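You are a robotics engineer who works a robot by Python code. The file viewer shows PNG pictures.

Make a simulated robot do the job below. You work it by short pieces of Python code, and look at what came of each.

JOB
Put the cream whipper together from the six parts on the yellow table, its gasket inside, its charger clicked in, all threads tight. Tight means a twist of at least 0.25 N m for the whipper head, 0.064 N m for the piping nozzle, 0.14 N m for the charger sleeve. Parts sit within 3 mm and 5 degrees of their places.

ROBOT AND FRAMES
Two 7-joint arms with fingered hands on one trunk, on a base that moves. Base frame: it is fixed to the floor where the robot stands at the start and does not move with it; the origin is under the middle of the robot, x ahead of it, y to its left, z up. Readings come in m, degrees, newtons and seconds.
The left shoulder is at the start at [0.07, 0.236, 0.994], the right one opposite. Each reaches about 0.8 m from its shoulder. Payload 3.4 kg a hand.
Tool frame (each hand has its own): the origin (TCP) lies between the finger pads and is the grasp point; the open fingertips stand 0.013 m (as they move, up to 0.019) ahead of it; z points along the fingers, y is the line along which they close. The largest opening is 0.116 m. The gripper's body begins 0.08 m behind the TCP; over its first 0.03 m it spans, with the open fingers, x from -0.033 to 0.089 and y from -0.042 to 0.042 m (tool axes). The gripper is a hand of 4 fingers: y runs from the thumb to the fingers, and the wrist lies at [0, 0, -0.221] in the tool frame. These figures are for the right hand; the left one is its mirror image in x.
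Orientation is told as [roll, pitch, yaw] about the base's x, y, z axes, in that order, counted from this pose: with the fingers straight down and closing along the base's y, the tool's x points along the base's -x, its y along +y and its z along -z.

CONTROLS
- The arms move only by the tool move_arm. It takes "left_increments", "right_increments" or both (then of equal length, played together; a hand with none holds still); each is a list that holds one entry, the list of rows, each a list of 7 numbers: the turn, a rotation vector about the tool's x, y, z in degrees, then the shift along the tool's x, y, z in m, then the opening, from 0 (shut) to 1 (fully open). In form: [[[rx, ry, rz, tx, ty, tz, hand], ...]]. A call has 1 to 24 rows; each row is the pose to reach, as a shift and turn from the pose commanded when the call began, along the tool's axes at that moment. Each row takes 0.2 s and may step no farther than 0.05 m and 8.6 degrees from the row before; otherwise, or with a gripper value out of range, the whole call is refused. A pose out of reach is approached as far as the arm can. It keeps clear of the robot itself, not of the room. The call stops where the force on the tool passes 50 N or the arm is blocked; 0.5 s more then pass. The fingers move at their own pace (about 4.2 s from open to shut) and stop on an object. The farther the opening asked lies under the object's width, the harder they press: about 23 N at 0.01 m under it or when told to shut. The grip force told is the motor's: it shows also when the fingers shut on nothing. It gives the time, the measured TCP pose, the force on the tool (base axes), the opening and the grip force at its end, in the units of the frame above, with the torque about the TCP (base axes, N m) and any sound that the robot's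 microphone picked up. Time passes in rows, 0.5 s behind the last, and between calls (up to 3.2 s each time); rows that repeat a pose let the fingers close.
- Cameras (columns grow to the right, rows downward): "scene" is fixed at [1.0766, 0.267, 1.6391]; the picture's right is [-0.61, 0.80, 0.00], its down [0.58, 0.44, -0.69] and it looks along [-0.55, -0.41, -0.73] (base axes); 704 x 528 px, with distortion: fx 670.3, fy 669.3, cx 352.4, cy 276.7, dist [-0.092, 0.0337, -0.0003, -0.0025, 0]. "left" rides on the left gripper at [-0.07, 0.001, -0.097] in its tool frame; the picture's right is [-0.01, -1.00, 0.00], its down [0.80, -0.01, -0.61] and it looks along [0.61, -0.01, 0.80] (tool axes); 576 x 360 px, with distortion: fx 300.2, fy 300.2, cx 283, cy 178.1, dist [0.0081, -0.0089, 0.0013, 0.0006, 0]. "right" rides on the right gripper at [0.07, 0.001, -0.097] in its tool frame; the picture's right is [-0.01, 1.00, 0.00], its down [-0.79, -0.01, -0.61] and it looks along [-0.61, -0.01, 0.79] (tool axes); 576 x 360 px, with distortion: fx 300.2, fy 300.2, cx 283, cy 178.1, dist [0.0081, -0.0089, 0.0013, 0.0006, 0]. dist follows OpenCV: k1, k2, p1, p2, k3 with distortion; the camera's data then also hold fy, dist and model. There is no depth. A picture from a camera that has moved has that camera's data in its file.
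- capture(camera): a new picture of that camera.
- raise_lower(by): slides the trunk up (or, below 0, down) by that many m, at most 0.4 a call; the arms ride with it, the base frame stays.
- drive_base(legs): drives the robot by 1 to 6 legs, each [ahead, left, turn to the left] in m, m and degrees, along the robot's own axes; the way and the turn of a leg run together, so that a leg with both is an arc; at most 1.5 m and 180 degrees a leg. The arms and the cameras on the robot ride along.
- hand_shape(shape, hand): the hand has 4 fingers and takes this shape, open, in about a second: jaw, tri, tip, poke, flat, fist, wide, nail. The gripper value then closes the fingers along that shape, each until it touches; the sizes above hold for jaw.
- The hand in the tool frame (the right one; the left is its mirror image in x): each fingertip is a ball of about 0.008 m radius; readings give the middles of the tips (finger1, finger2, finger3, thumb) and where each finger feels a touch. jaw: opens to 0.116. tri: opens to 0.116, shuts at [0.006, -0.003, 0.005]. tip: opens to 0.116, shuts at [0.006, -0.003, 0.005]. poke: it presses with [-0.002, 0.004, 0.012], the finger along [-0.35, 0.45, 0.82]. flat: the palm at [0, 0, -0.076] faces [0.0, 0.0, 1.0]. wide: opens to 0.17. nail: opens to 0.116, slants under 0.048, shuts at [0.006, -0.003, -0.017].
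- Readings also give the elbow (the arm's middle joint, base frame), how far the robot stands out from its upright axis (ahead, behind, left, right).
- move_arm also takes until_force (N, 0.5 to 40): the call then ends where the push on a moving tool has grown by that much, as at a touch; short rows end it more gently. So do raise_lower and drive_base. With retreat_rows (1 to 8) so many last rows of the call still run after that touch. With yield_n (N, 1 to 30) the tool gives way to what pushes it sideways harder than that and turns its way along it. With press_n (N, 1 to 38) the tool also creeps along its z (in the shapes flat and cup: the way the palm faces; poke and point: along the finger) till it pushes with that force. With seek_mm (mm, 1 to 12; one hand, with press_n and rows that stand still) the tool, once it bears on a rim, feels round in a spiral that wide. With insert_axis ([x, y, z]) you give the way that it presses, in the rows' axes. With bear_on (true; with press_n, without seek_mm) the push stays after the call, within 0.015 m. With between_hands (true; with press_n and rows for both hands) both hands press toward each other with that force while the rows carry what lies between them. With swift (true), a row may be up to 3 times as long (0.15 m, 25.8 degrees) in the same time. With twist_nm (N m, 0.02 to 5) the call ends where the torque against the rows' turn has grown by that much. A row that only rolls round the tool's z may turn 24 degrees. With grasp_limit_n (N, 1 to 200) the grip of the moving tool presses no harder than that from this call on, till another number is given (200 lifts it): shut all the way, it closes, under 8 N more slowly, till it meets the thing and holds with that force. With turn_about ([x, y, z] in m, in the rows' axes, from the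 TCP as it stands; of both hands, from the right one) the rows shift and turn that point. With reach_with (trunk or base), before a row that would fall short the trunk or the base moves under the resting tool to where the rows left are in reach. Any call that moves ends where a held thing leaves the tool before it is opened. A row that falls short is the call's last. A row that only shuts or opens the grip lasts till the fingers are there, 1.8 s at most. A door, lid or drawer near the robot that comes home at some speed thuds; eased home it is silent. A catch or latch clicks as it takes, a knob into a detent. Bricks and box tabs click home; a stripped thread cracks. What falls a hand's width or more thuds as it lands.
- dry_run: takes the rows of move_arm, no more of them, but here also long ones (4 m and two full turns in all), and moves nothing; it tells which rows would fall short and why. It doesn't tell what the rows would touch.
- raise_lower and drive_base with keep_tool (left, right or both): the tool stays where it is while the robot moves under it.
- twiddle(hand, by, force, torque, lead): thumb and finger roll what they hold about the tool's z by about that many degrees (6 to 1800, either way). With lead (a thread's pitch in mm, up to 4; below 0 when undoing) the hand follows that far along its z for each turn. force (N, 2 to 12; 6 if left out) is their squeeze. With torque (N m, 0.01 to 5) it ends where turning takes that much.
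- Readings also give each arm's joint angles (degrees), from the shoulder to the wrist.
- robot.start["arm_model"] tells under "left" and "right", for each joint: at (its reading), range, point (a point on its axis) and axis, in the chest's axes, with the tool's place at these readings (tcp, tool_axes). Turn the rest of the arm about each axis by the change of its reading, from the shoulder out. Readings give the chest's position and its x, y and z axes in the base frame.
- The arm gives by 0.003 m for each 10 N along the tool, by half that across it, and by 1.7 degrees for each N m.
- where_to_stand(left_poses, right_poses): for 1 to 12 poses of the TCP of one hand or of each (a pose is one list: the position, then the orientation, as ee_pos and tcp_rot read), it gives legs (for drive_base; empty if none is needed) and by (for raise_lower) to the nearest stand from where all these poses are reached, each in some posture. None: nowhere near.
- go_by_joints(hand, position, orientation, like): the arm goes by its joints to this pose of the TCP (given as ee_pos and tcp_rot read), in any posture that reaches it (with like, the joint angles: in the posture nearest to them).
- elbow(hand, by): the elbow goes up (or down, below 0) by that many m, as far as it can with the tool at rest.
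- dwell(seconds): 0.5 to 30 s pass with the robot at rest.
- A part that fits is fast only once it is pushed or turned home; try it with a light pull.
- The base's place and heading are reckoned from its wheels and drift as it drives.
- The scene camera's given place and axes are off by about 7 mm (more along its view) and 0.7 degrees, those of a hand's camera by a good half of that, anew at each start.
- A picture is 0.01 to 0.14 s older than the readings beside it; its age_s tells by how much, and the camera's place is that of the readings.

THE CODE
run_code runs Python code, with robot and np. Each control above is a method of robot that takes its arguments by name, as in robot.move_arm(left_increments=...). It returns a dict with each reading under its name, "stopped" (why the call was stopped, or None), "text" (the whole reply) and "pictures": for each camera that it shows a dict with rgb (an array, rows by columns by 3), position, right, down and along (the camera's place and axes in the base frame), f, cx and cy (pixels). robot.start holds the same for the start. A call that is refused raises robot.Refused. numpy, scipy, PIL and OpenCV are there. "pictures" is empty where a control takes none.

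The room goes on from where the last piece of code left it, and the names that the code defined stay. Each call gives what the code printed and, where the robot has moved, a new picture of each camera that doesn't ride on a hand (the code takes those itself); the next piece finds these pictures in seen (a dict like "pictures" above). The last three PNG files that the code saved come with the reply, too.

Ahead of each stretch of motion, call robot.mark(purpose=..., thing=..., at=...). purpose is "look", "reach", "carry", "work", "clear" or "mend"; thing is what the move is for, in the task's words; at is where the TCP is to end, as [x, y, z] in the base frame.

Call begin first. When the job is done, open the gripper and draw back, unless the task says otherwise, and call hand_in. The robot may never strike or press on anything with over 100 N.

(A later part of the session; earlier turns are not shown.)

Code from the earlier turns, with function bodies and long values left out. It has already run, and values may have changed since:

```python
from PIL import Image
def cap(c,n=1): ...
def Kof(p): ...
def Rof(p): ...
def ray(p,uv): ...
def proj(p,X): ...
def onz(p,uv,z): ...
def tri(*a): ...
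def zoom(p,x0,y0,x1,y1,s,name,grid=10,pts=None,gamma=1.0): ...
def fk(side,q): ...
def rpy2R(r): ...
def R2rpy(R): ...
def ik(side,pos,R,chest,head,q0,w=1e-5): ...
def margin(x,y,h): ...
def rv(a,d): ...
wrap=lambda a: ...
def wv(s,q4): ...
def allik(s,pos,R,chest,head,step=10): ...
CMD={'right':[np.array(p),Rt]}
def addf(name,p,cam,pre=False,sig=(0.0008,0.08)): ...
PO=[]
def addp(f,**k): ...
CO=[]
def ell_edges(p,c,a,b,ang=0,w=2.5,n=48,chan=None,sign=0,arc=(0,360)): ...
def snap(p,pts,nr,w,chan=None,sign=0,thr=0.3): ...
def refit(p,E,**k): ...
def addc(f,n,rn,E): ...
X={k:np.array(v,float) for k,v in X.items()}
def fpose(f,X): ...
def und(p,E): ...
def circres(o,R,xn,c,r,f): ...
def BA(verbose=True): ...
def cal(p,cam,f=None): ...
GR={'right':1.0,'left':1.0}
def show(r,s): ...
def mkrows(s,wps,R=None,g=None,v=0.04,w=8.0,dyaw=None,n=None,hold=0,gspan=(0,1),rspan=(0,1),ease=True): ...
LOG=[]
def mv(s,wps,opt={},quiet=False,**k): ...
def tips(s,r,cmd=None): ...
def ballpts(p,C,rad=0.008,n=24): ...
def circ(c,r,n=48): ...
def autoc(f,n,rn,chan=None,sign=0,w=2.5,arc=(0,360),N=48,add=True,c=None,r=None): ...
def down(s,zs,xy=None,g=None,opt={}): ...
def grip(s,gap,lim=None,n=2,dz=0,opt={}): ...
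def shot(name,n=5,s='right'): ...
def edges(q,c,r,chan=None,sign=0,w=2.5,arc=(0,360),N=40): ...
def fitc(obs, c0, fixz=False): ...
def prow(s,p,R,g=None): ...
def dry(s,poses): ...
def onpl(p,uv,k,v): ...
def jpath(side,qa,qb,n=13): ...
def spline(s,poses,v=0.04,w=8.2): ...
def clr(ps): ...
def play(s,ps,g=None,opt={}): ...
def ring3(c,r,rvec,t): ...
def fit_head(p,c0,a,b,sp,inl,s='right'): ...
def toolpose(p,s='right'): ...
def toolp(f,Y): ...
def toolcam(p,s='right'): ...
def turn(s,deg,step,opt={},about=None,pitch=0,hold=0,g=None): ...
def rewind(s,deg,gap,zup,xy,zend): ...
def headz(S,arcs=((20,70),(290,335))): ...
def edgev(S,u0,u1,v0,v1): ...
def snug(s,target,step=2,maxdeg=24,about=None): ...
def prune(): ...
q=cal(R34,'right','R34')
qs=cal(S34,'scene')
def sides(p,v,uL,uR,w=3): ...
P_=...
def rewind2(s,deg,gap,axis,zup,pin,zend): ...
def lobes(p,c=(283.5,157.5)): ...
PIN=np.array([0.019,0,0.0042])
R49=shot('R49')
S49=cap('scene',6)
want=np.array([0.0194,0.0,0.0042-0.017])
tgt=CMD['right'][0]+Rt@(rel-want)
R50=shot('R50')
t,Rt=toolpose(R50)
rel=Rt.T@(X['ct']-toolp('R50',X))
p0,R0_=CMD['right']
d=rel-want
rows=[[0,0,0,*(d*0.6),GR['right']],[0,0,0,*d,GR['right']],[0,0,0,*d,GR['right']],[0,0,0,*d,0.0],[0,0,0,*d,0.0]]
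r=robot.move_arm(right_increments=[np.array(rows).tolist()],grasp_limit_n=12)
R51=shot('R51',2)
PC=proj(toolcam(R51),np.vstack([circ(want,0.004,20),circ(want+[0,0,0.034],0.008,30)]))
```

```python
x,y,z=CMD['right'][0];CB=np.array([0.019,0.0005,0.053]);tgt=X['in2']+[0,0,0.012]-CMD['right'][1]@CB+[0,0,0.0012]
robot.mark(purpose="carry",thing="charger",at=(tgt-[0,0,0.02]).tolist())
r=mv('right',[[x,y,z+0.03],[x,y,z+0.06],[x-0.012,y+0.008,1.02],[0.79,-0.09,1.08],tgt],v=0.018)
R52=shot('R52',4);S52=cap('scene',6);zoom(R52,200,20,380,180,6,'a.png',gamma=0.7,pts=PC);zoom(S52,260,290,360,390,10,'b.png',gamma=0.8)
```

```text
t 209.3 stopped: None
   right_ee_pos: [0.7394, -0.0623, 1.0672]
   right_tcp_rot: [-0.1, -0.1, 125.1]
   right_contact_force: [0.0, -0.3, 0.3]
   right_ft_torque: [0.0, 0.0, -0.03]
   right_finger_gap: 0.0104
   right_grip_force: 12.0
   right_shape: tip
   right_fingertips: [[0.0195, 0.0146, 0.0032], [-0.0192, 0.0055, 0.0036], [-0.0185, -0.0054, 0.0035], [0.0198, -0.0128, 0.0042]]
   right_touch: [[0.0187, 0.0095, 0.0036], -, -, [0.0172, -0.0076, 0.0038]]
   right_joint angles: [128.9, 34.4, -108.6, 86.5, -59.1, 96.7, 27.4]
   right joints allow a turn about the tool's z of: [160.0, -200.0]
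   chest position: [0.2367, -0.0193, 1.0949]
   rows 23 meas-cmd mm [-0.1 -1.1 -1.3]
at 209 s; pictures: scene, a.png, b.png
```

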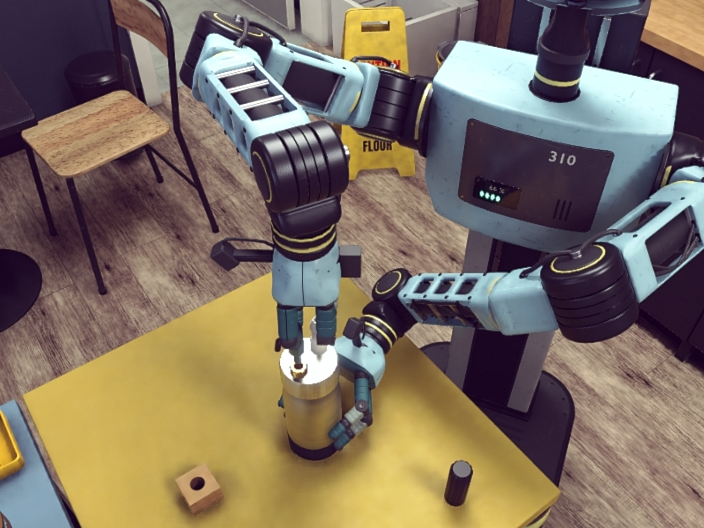

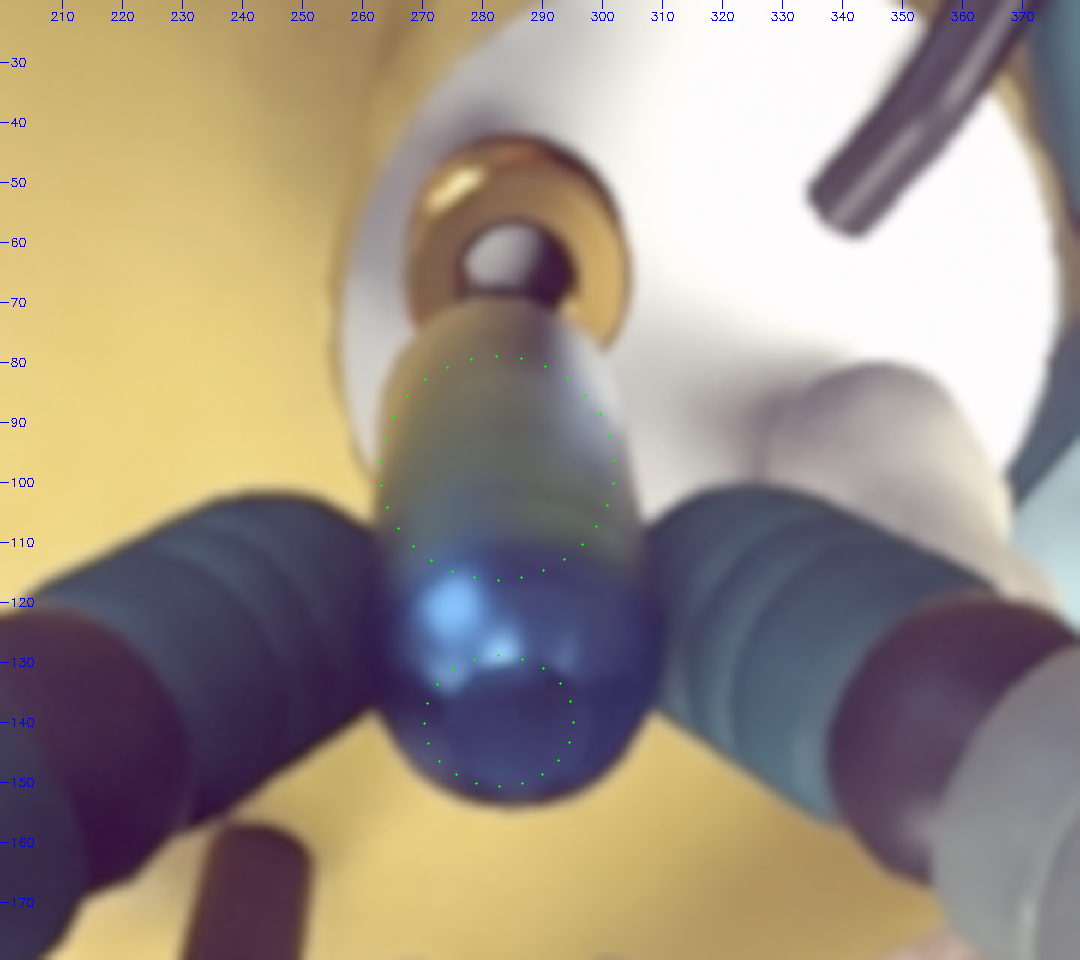

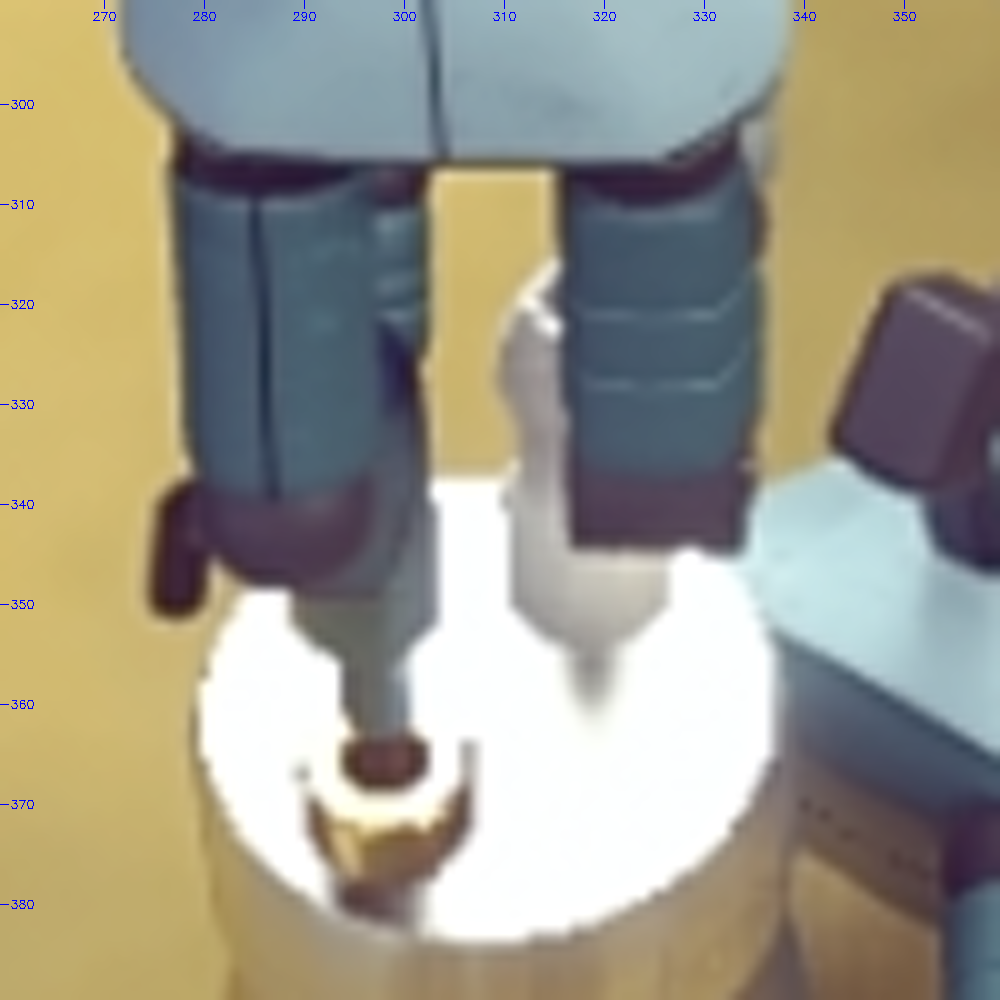

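```python
X['ri']=np.array([0.0049]);autoc('R52','in2','ri',[1,0,-1.],1,w=3,arc=(200,400),N=24)
autoc('R52','hd2','rh',[0,-1,1.],-1,w=3,arc=(170,245),N=20);autoc('R52','hd2','rh',[0,-1,1.],-1,w=3,arc=(-20,35),N=16)
addf('S52',S52,'scene');autoc('S49','in2','ri',[1,1,1.],1,w=2,N=24)
BA(False);print(X['in2'],X['ri'],X['f_R52'])
q=cal(R52,'right','R52');qs=cal(S52,'scene');i2=X['in2']
print('in tool',toolpose(R52)[1].T@(i2-toolp('R52',X))*1000)
for v in (357,358,359,360): print(sides(S52,v,293.7,300.6,2))
print(sides(S52,350,288.7,303.4,2),proj(qs,[i2+[0,0,h] for h in (0,0.01,0.028)]))
for v,a,b in ((73,273,295),(78,267,300),(90,263,303),(98,262,305)): print(sides(R52,v,a,b))
print(proj(q,[i2+[0,0,h] for h in (0,0.012,0.03,0.045,0.077)]))
P_=np.vstack([circ(i2,0.0049,20),circ(i2+[0,0,0.011],0.0042,20),circ(i2+[0,0,0.028],0.0083,30)])
Image.fromarray(np.hstack([zoom(q,255,35,315,115,11,'a.png',pts=proj(q,P_),gamma=0.8),zoom(qs,280,335,320,375,22,'b.png',pts=proj(qs,P_))])).save('a.png')
```

```text
Traceback (most recent call last):
  File "code78", line 5, in <module>
    BA(False);print(X['in2'],X['ri'],X['f_R52'])
    ~~^^^^^^^
  File "code12", line 66, in BA
    pu=[und(FR[f]['p'],uv)[0] for f,n,uv in PO];cu=[und(FR[f]['p'],E) for f,n,rn,E in CO]
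                                                    ~~~^^^^^^^^^^^^^^
  File "code12", line 55, in und
    def und(p,E): return cv2.undistortPoints(np.array(E,float).reshape(-1,1,2),Kof(p),np.array(p['dist'],float))[:,0]
                         ~~~~~~~~~~~~~~~~~~~^^^^^^^^^^^^^^^^^^^^^^^^^^^^^^^^^^^^^^^^^^^^^^^^^^^^^^^^^^^^^^^^^^^^
cv2.error: OpenCV(4.12.0) /io/opencv/modules/calib3d/src/undistort.dispatch.cpp:347: error: (-215:Assertion failed) CV_IS_MAT(_src) && CV_IS_MAT(_dst) && (_src->rows == 1 || _src->cols == 1) && (_dst->rows == 1 || _dst->cols == 1) && _src->cols + _src->rows - 1 == _dst->rows + _dst->cols - 1 && (CV_MAT_TYPE(_src->type) == CV_32FC2 || CV_MAT_TYPE(_src->type) == CV_64FC2) && (CV_MAT_TYPE(_dst->type) == CV_32FC2 || CV_MAT_TYPE(_dst->type) == CV_64FC2) in function 'cvUndistortPointsInternal'
at 209 s; pictures: none, as the robot has not moved
```

```python
print([(o[0],o[1],len(o[3])) for o in CO[-4:]]);CO[:]=[o for o in CO if len(o[3])>2]
addp('R52',in2=(286,65.6))
BA(False);print(X['in2'],X['ri'],X['f_R52'])
q=cal(R52,'right','R52');qs=cal(S52,'scene');i2=X['in2']
print('in tool',toolpose(R52)[1].T@(i2-toolp('R52',X))*1000)
for v in (357,358,359,360): print(sides(S52,v,293.7,300.6,2))
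print(sides(S52,350,288.7,303.4,2),proj(qs,[i2+[0,0,h] for h in (0,0.01,0.028)]))
for v,a,b in ((73,273,295),(78,267,300),(90,263,303),(98,262,305)): print(sides(R52,v,a,b))
print(proj(q,[i2+[0,0,h] for h in (0,0.012,0.03,0.045,0.077)]))
P_=np.vstack([circ(i2,0.0049,20),circ(i2+[0,0,0.011],0.0042,20),circ(i2+[0,0,0.028],0.0083,30)])
Image.fromarray(np.hstack([zoom(q,255,35,315,115,11,'a.png',pts=proj(q,P_),gamma=0.8),zoom(qs,280,335,320,375,22,'b.png',pts=proj(qs,P_))])).save('a.png')
```

```text
[('R52', 'in2', 11), ('R52', 'hd2', 9), ('R52', 'hd2', 0), ('S49', 'in2', 24)]
[ 0.7503 -0.0774  1.002 ] [0.005] [-0.0012  0.0003  0.0001  0.0001  0.0005  0.0002]
in tool [18.7688  2.3476 65.8739]
(array([293.5, 300.3]), np.float64(296.9))
(array([293.5, 300.4]), np.float64(296.95))
(array([293.5, 300.5]), np.float64(297.0))
(array([293.6, 300.5]), np.float64(297.05))
(array([288.5, 303.4]), np.float64(295.95)) [[298.0865 365.4115]
 [297.5341 360.2743]
 [296.5135 350.7721]]
(array([271.2, 293.1]), np.float64(282.15))
(array([266. , 301.6]), np.float64(283.8))
(array([262.5, 300.7]), np.float64(281.6))
(array([262.7, 305. ]), np.float64(283.85))
[[286.4057  66.063 ]
 [286.6471  73.5013]
 [287.0735  86.6258]
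 [287.5051  99.8887]
 [288.782  138.9817]]
at 209 s; pictures: b.png, a.png
```

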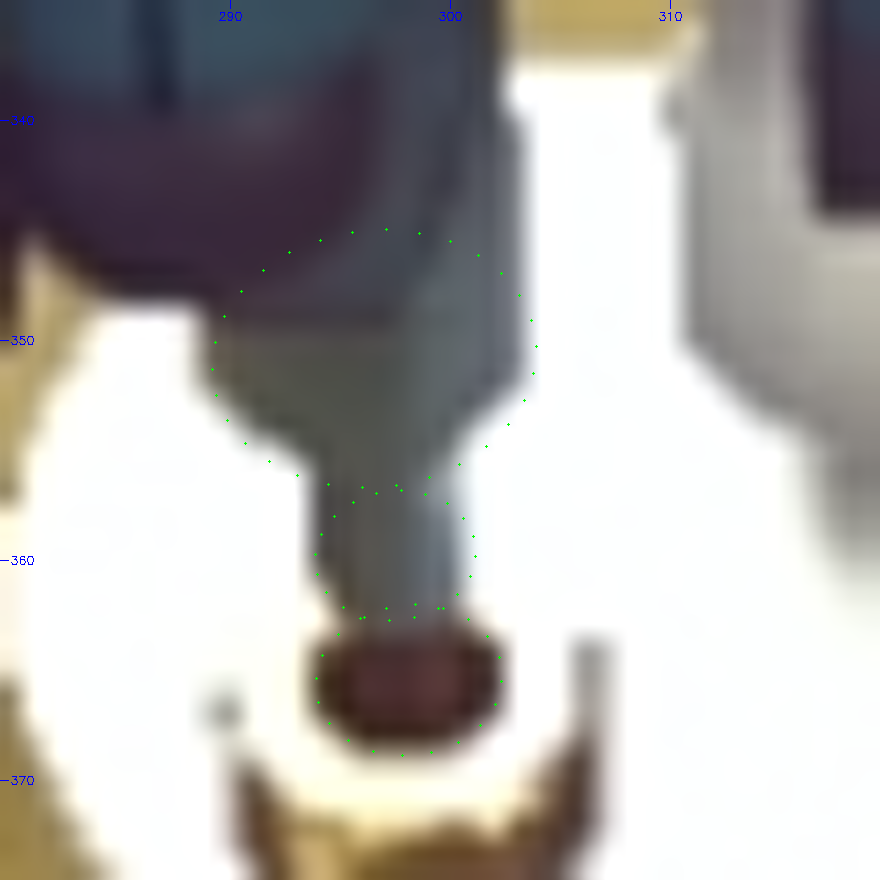

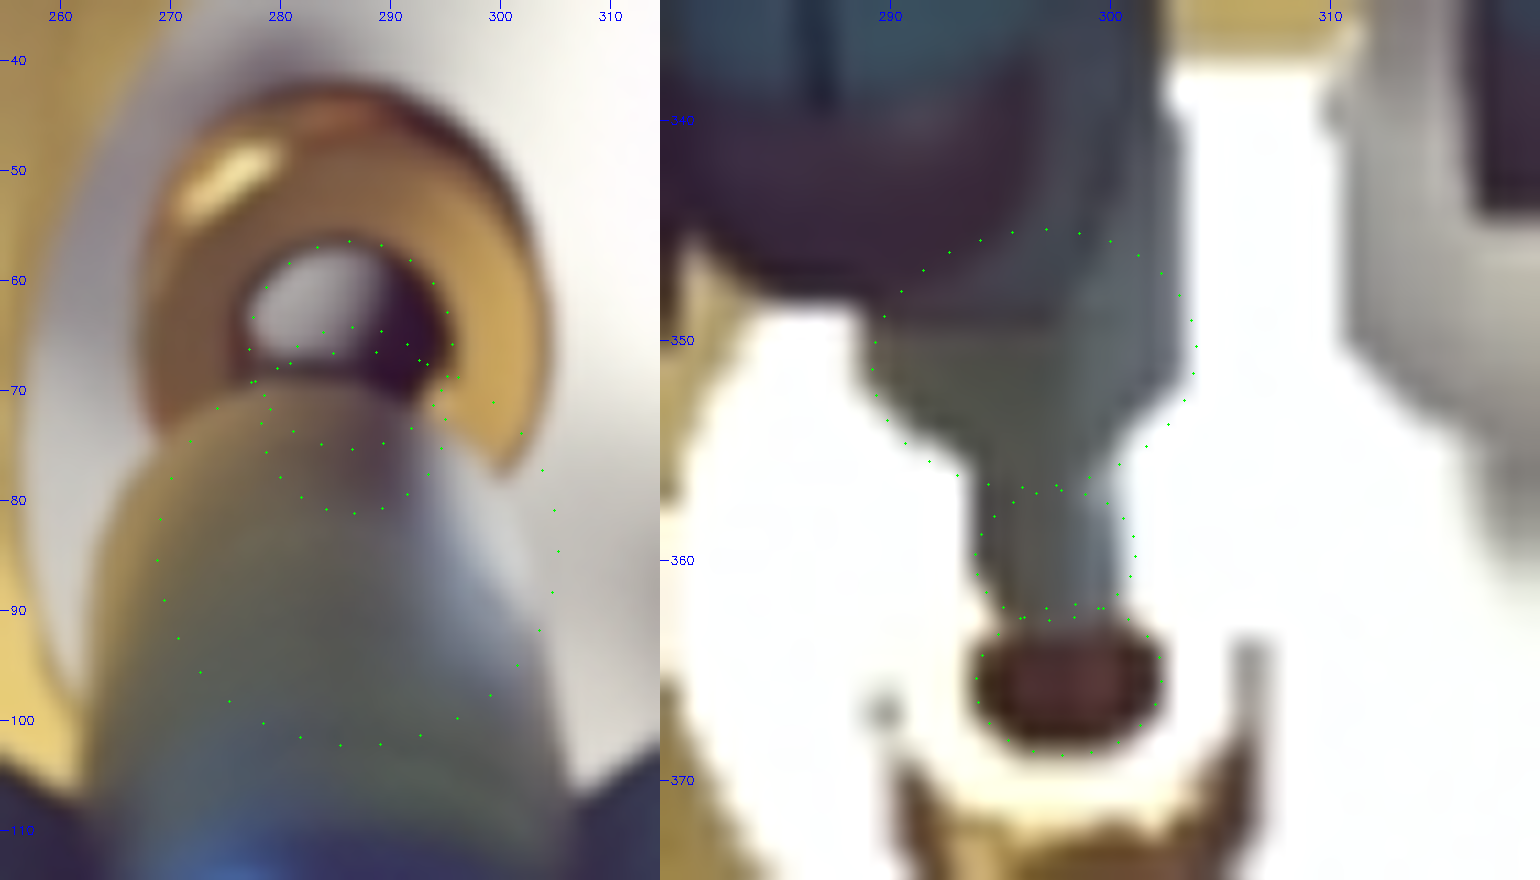

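```python
r=mv('right',CMD['right'][0]+CMD['right'][1]@[-0.0002,0.0015,0.009],n=4,quiet=True)
R53=shot('R53',4);S53=cap('scene',6)
print(sides(S53,355,289,303.8,2),proj(qs,[i2+[0,0,0.02]]))
print('inlet',sides(R53,66,265,304),'body',sides(R53,98,262,305))
P_=np.vstack([circ(i2,0.0049,20),circ(i2+[0,0,0.002],0.0042,20),circ(i2+[0,0,0.019],0.0083,30)])
Image.fromarray(np.hstack([zoom(R53,255,35,315,115,11,'a.png',gamma=0.8),zoom(S53,280,335,320,375,22,'a.png',pts=proj(qs,P_))])).save('a.png')
```

```text
rows 4 meas-cmd mm [ 1.5  0.2 -1.9]
(array([289.5, 303.4]), np.float64(296.45)) [[296.9713 355.0366]]
inlet (array([263. , 301.9]), np.float64(282.45)) body (array([262. , 305.3]), np.float64(283.65))
at 211 s; pictures: scene, a.png
```

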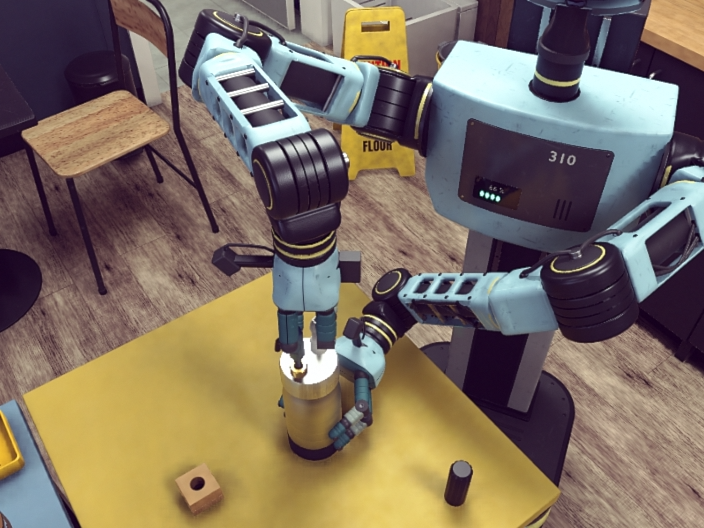

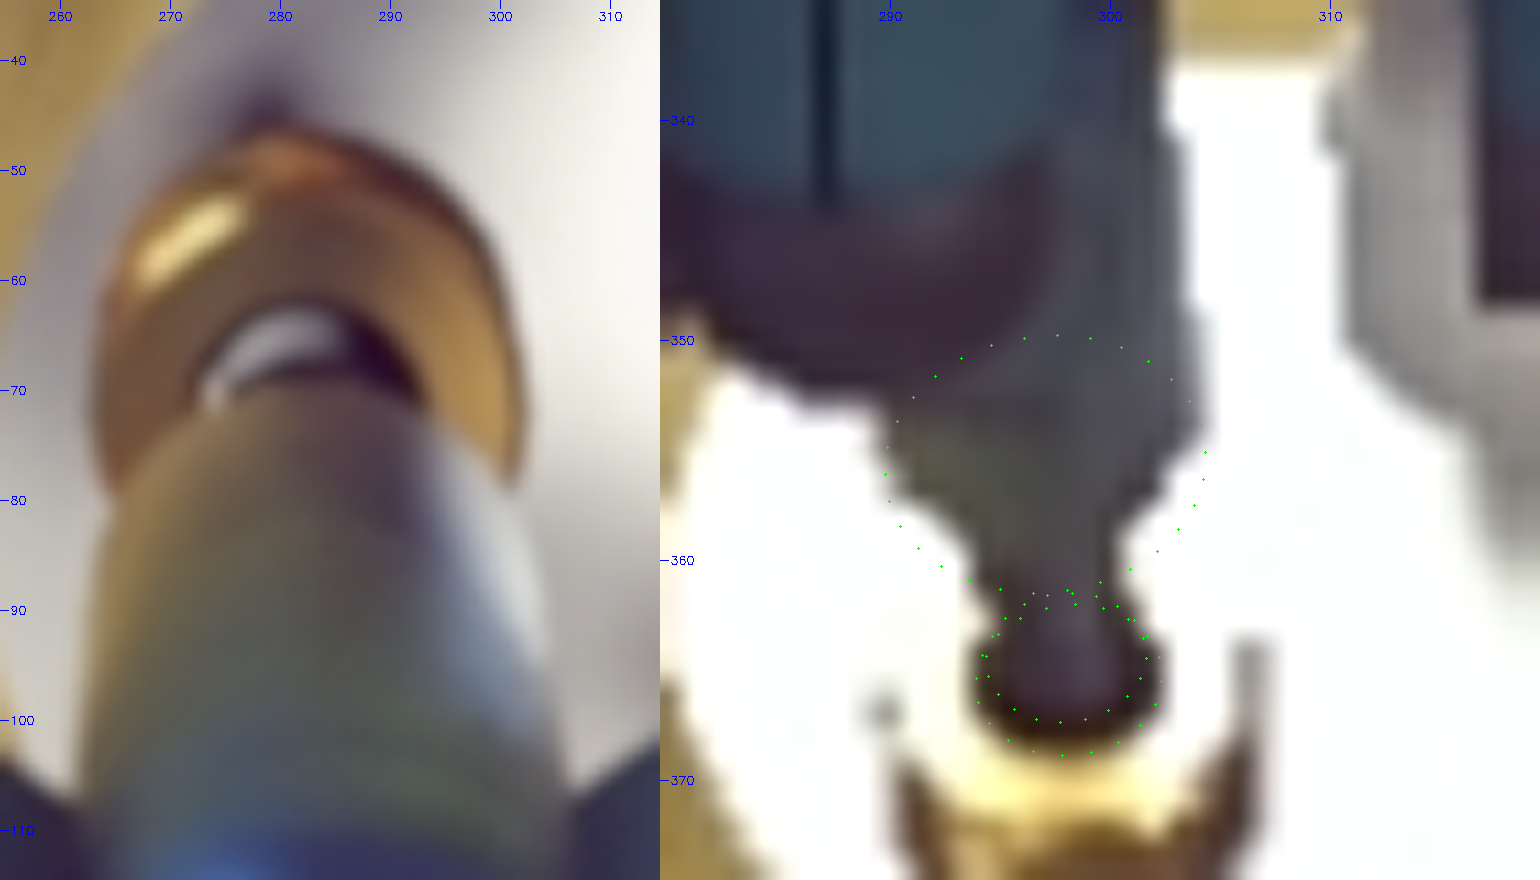

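```python
p0=CMD['right'][0].copy();z53=LOG[-1]['right_ee_pos'][2]
r=down('right',list(p0[2]-0.0009*np.arange(1,20)),xy=(p0+CMD['right'][1]@[-0.0002,-0.0002,0])[:2],opt=dict(until_force=3))
R54=shot('R54',4);S54=cap('scene',6);print('dz',r['right_ee_pos'][2]-z53)
Image.fromarray(np.hstack([zoom(R54,235,35,335,165,7,'a.png',gamma=0.8,pts=PC)[:880],zoom(S54,280,340,320,380,22,'a.png',pts=proj(qs,P_))])).save('a.png')
```

```text
t 213.6 stopped: stopped in row 12 (right hand): the force on the tool changed by as much as was asked; the commanded pose now lies on the row's line, as far along as the tool got
   right_ee_pos: [0.7383, -0.0619, 1.0489]
   right_tcp_rot: [-0.1, -0.1, 125.1]
   right_contact_force: [0.5, 0.0, 0.3]
   right_ft_torque: [-0.02, 0.0, 0.0]
   right_finger_gap: 0.0105
   right_grip_force: 12.4
   right_shape: tip
   right_fingertips: [[0.0182, 0.0139, 0.0051], [-0.0192, 0.0055, 0.0036], [-0.0185, -0.0054, 0.0035], [0.0195, -0.0138, 0.0037]]
   right_touch: [[0.0187, 0.0091, 0.0045], -, -, [0.0173, -0.0082, 0.0037]]
   right_joint angles: [128.9, 35.4, -110.8, 89.4, -59.3, 93.8, 28.0]
   right joints allow a turn about the tool's z of: [160.0, -200.0]
   chest position: [0.2367, -0.0193, 1.095]
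   stopped in row 12 (right hand): the force on the tool changed by as much as was asked; the commanded pose now lies on the row's line, as far along as the tool got
dz -0.008700000000000152
at 214 s; pictures: scene, a.png
```

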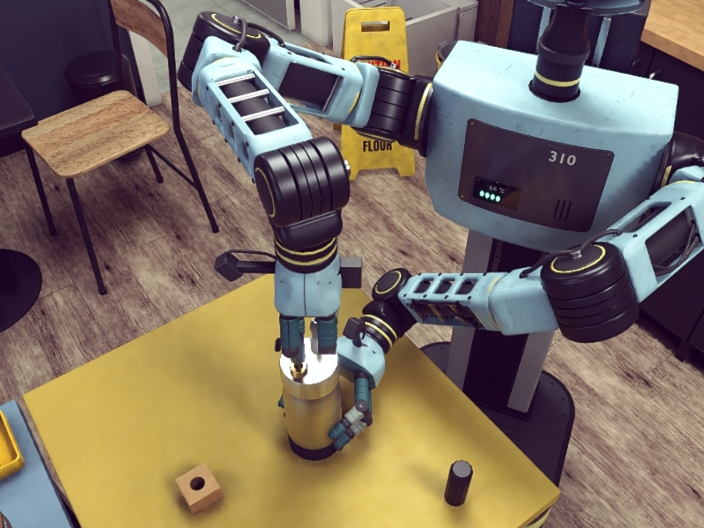

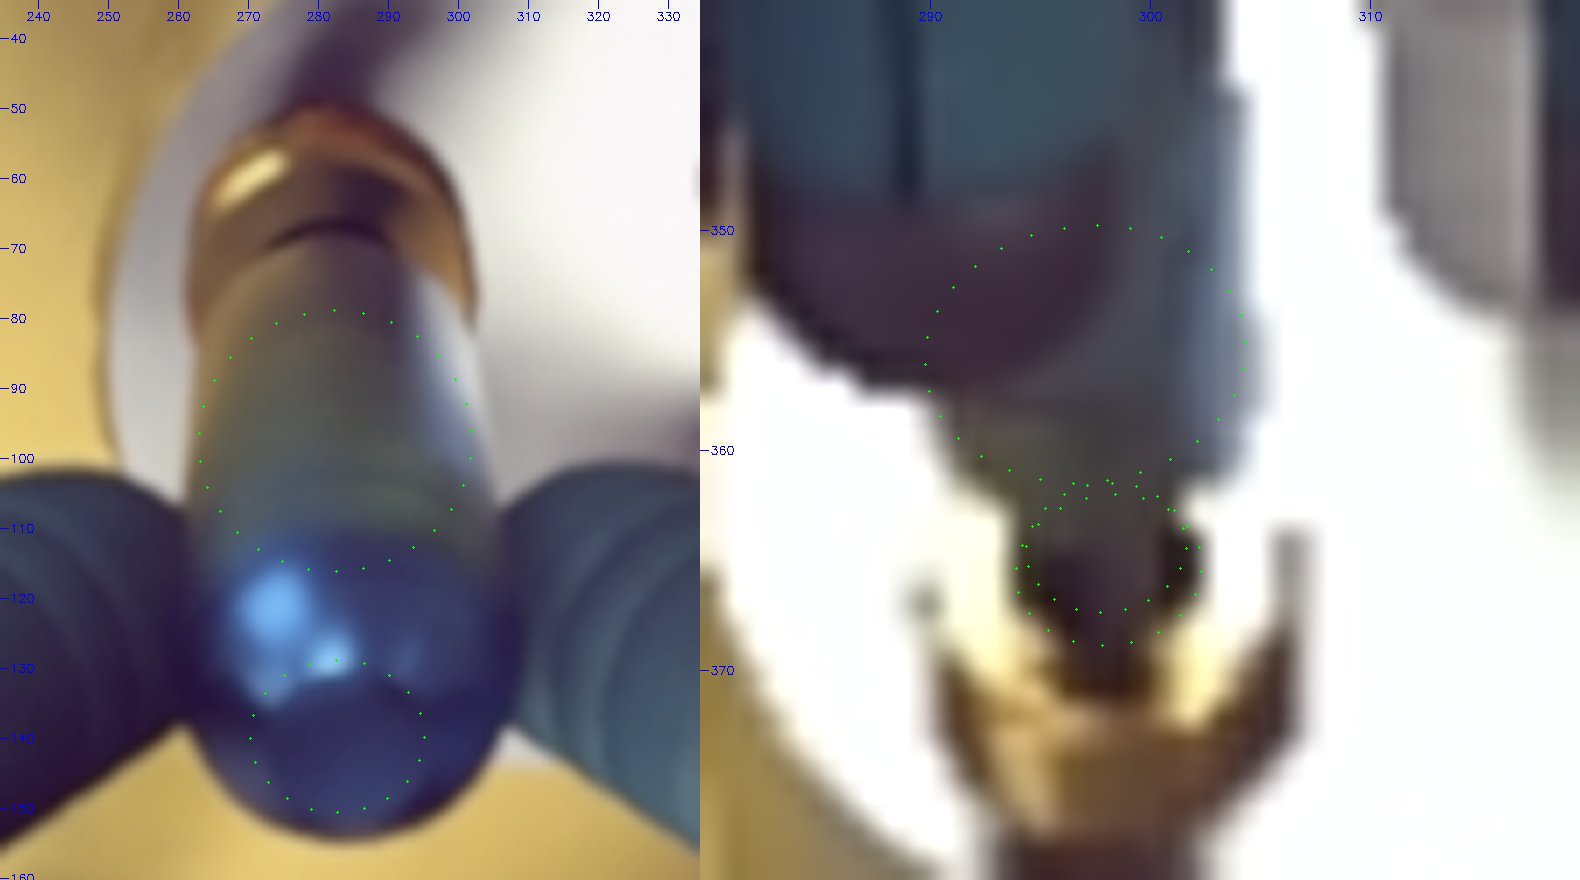

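```python
p0=CMD['right'][0].copy();robot.mark(purpose="work",thing="charger",at=(p0-[0,0,0.005]).tolist())
r=down('right',list(p0[2]-0.0007*np.arange(1,19)),opt=dict(until_force=16,grasp_limit_n=20))
R55=shot('R55',3);S55=cap('scene',3);print('dz',r['right_ee_pos'][2]-z53)
Image.fromarray(np.hstack([zoom(R55,235,45,335,175,7,'a.png',gamma=0.8,pts=PC)[:880],zoom(S55,280,340,320,380,22,'a.png',pts=proj(qs,P_))])).save('a.png')
```

```text
t 217.4 stopped: None
   right_ee_pos: [0.7384, -0.0613, 1.0411]
   right_tcp_rot: [-0.2, 0.2, 125.0]
   right_contact_force: [0.6, -0.1, 9.6]
   right_ft_torque: [-0.16, -0.13, -0.01]
   right_finger_gap: 0.0108
   right_grip_force: 20.1
   right_shape: tip
   right_fingertips: [[0.0194, 0.0136, 0.0025], [-0.0194, 0.0047, 0.0027], [-0.0191, -0.0039, 0.0041], [0.0189, -0.0133, 0.0032]]
   right_touch: [[0.0193, 0.01, 0.0025], -, -, [0.018, -0.0089, 0.0033]]
   right_joint angles: [128.3, 35.6, -111.1, 90.2, -60.1, 92.8, 28.4]
   right joints allow a turn about the tool's z of: [160.0, -200.0]
   chest position: [0.2347, -0.0189, 1.0952]
   heard: snap
dz -0.01650000000000018
at 217 s; pictures: scene, a.png
```

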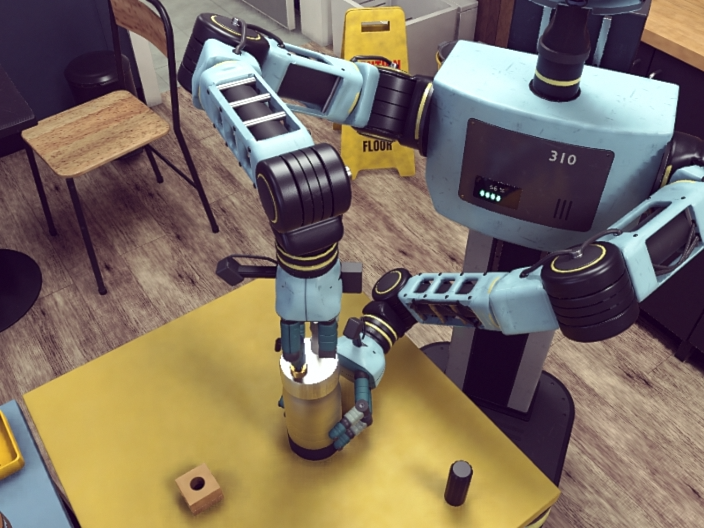

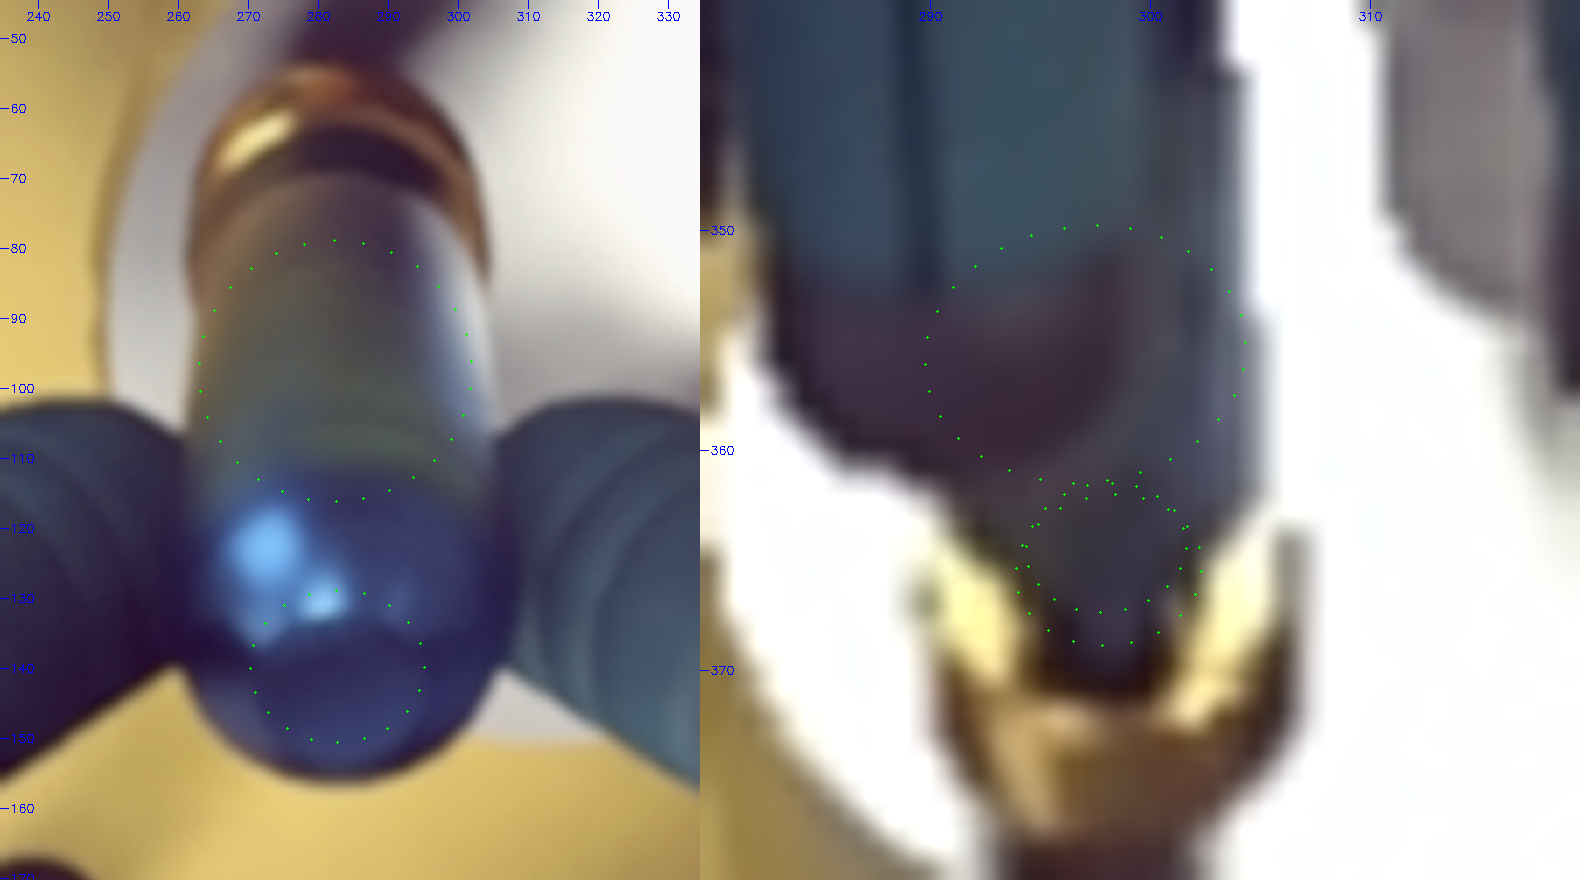

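```python
p0=CMD['right'][0].copy();robot.mark(purpose="work",thing="charger",at=(p0+[0,0,0.006]).tolist())
r=down('right',list(p0[2]+np.array([0.0015,0.003,0.0042,0.0052,0.006,0.006,0.006])));print(r['left_contact_force'])
R56=shot('R56',3);S56=cap('scene',3);print('dz',r['right_ee_pos'][2]-z53)
Image.fromarray(np.hstack([zoom(R56,235,45,335,175,7,'a.png',gamma=0.8,pts=PC)[:880],zoom(S56,280,340,320,380,22,'a.png',pts=proj(qs,P_))])).save('a.png')
```

```text
t 218.9 stopped: None
   right_ee_pos: [0.7383, -0.061, 1.0432]
   right_tcp_rot: [-0.1, -0.1, 125.0]
   right_contact_force: [1.0, -0.2, 0.7]
   right_mean force: [0.78, 0.5, 0.1]
   right_ft_torque: [0.02, -0.03, 0.0]
   right_finger_gap: 0.0108
   right_grip_force: 20.6
   right_shape: tip
   right_fingertips: [[0.0194, 0.0136, 0.0025], [-0.0194, 0.0047, 0.0027], [-0.0191, -0.0039, 0.0041], [0.0188, -0.0134, 0.0044]]
   right_touch: [[0.0198, 0.0093, 0.0028], -, -, [0.0183, -0.0091, 0.0035]]
   right_joint angles: [128.3, 35.7, -110.9, 90.2, -59.9, 93.1, 28.3]
   right joints allow a turn about the tool's z of: [160.0, -200.0]
   chest position: [0.236, -0.0195, 1.0955]
[-0.2, 0.5, -0.6]
dz -0.01440000000000019
at 219 s; pictures: scene, a.png
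```

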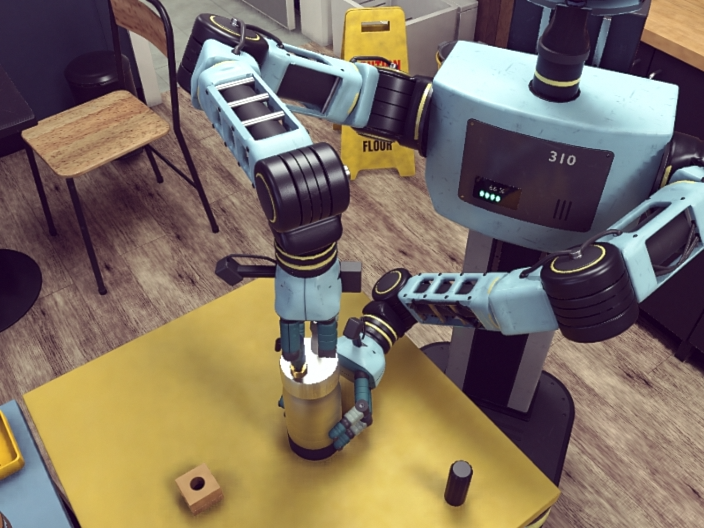

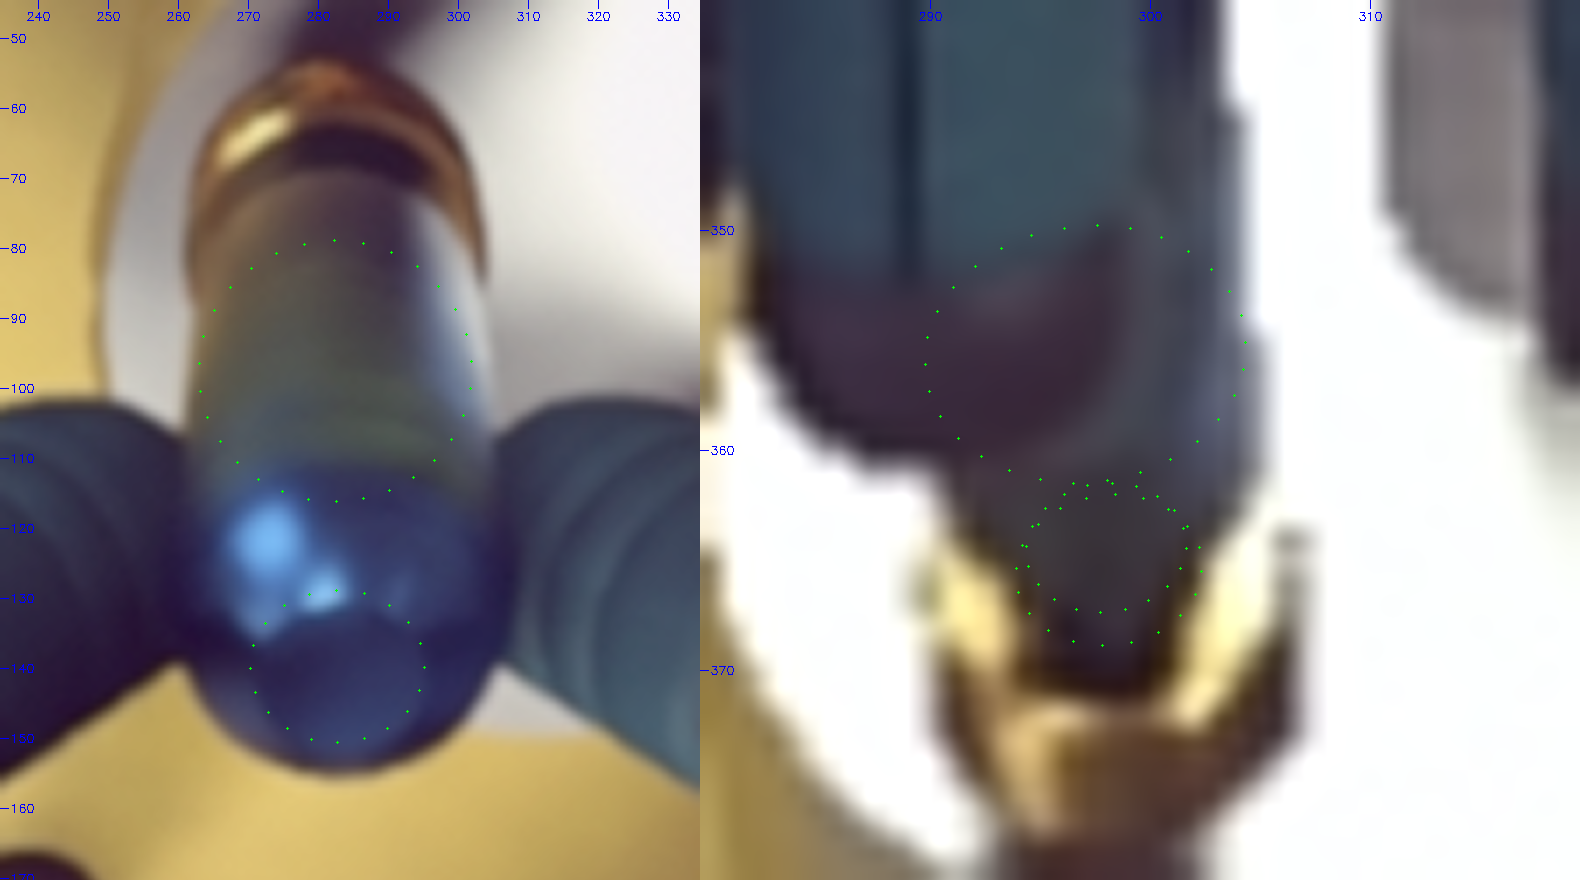

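```python
p0=CMD['right'][0].copy()
r=down('right',list(p0[2]+np.array([0.0008,0.0015,0.0015,0.0015])));print(r['left_contact_force'])
R57=shot('R57',3);print('dz',r['right_ee_pos'][2]-z53)
Image.fromarray(np.hstack([zoom(p,235,45,335,175,7,'a.png',gamma=0.8,pts=PC) for p in (R56,R57)])).save('a.png')
```

```text
t 219.8 stopped: None
   right_ee_pos: [0.7387, -0.0615, 1.0437]
   right_tcp_rot: [-0.1, -0.2, 125.0]
   right_contact_force: [0.4, 1.1, -2.5]
   right_mean force: [0.08, 0.24, -2.44]
   right_ft_torque: [0.07, 0.01, 0.01]
   right_finger_gap: 0.0108
   right_grip_force: 20.8
   right_shape: tip
   right_fingertips: [[0.0194, 0.0136, 0.0025], [-0.0194, 0.0047, 0.0027], [-0.0191, -0.0039, 0.0041], [0.0188, -0.0134, 0.0044]]
   right_touch: [[0.0185, 0.0087, 0.0025], -, -, [0.0182, -0.0093, 0.0037]]
   right_joint angles: [128.3, 35.8, -110.8, 90.0, -59.8, 93.2, 28.2]
   right joints allow a turn about the tool's z of: [160.0, -200.0]
   chest position: [0.2361, -0.0195, 1.0955]
[-0.6, -0.6, -0.5]
dz -0.013900000000000023
at 220 s; pictures: scene, a.png
```

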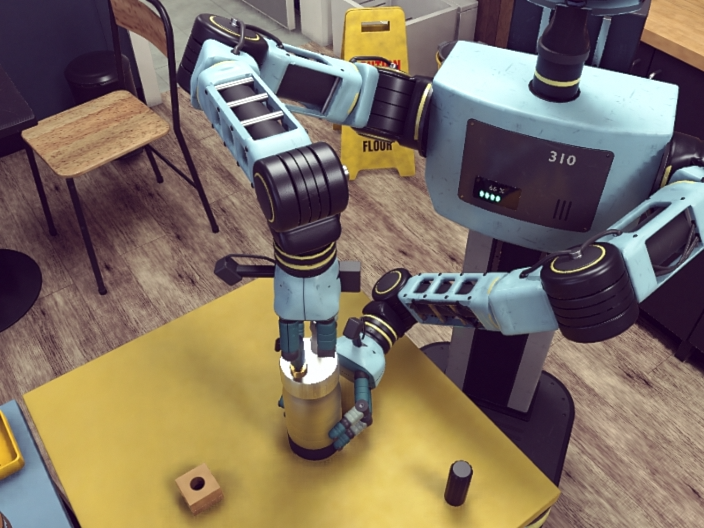

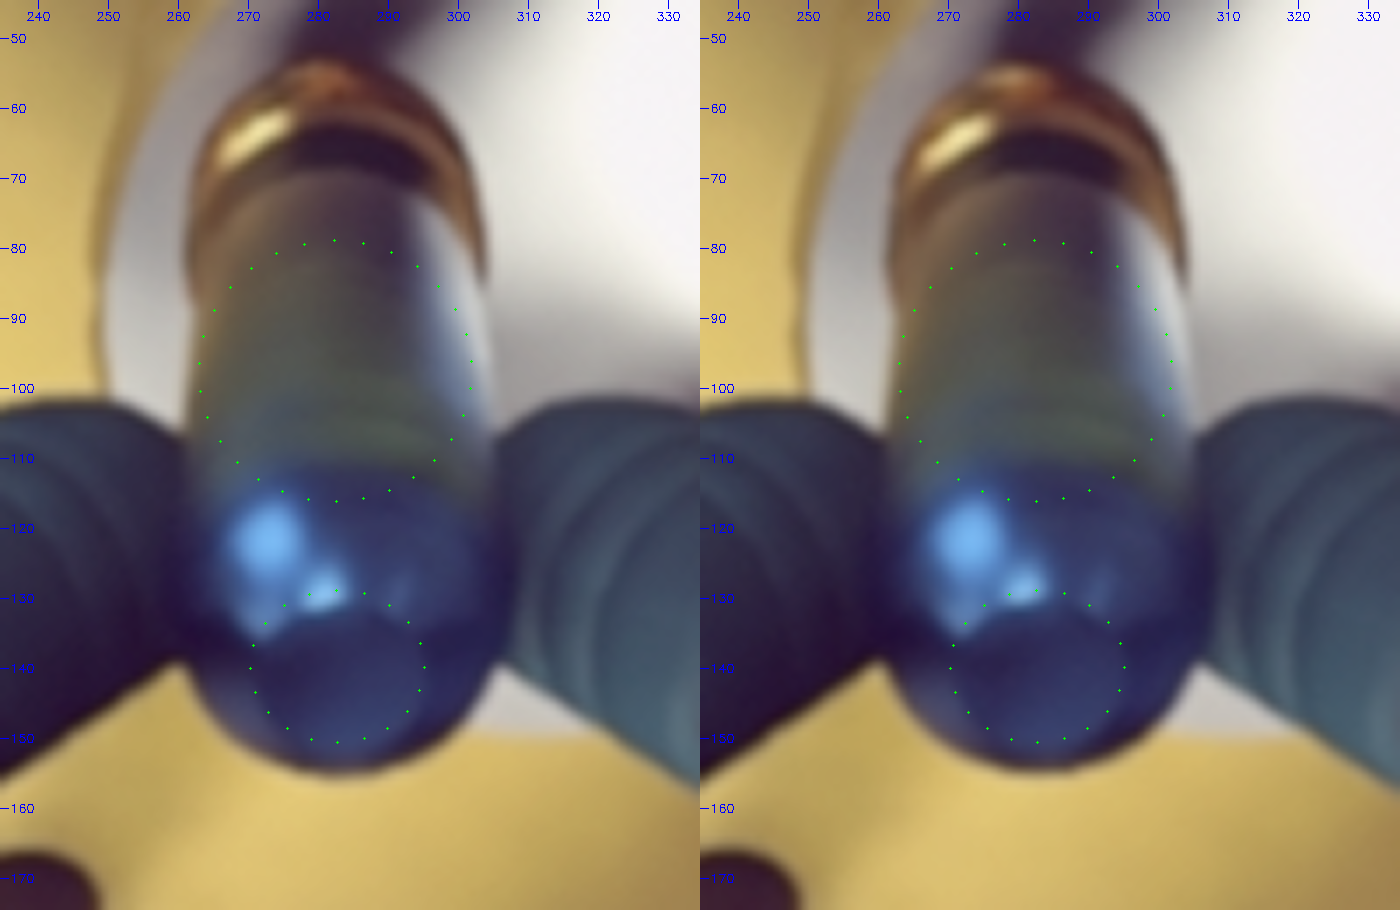

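```python
x,y,z=CMD['right'][0];IAX=(CMD['right'][0]+CMD['right'][1]@[0.019,0.0002,0])[:2];print(IAX)
robot.mark(purpose="clear",thing="charger",at=[x,y,z+0.04])
r=grip('right',0.04,n=1)
Rs_=rpy2R([0,0,235]);tgt=np.r_[X['slv'][:2],0.912]-Rs_@PIN
robot.mark(purpose="reach",thing="charger sleeve",at=(tgt-[0,0,0.043]).tolist())
wl=[[x,y,z+0.04],[0.71,0.03,1.085],[tgt[0]+0.002,tgt[1]-0.005,1.0],tgt];kw=dict(dyaw=110,v=0.026,rspan=(0.1,0.97))
rows,end,g=mkrows('right',wl,**kw);t=robot.dry_run(right_increments=[rows.tolist()])['text'];print(len(rows),t)
if t.startswith('every'):
    r=mv('right',wl,**kw);print(r['right_elbow'])
    R58=shot('R58');S58=cap('scene',6);zoom(R58,200,0,380,160,6,'a.png',gamma=0.55);zoom(S58,265,295,365,410,9,'b.png')
```

```text
[ 0.7489 -0.0773]
t 221.2 stopped: None
   right_ee_pos: [0.739, -0.0605, 1.0444]
   right_tcp_rot: [0.0, -0.1, 125.0]
   right_contact_force: [0.3, -0.1, 0.1]
   right_mean force: [0.26, 0.2, -1.09]
   right_ft_torque: [-0.01, -0.02, -0.04]
   right_finger_gap: 0.0407
   right_grip_force: 0.0
   right_shape: tip
   right_fingertips: [[0.0193, 0.0278, 0.0045], [-0.0191, 0.0287, 0.0051], [-0.0187, -0.0284, 0.0055], [0.0187, -0.0281, 0.0053]]
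   right_joint angles: [128.3, 35.5, -110.8, 89.7, -59.8, 93.3, 28.2]
   right joints allow a turn about the tool's z of: [160.0, -200.0]
   chest position: [0.2358, -0.0196, 1.0956]
19 every row is in reach
right fingertips at the last pose, as now bent (base frame): [[0.709, 0.105, 0.911], [0.687, 0.074, 0.912], [0.641, 0.106, 0.911], [0.663, 0.137, 0.911]]
t 225.6 stopped: None
   right_ee_pos: [0.6749, 0.1059, 0.9153]
   right_tcp_rot: [0.1, 0.0, -124.9]
   right_contact_force: [-0.6, 0.5, -0.2]
   right_ft_torque: [-0.03, 0.03, 0.02]
   right_finger_gap: 0.0406
   right_grip_force: 0.0
   right_shape: tip
   right_fingertips: [[0.0193, 0.0278, 0.0045], [-0.0191, 0.0287, 0.0051], [-0.0187, -0.0284, 0.0055], [0.0187, -0.0281, 0.0053]]
   right_joint angles: [106.4, 11.2, -101.9, 85.4, -73.4, 83.1, -59.8]
   right joints allow a turn about the tool's z of: [260.0, -110.0]
   chest position: [0.2359, -0.019, 1.0959]
   rows 19 meas-cmd mm [ 0.   0.7 -0.9]
[0.6234, -0.1919, 1.1648]
at 226 s; pictures: scene, a.png, b.png
```

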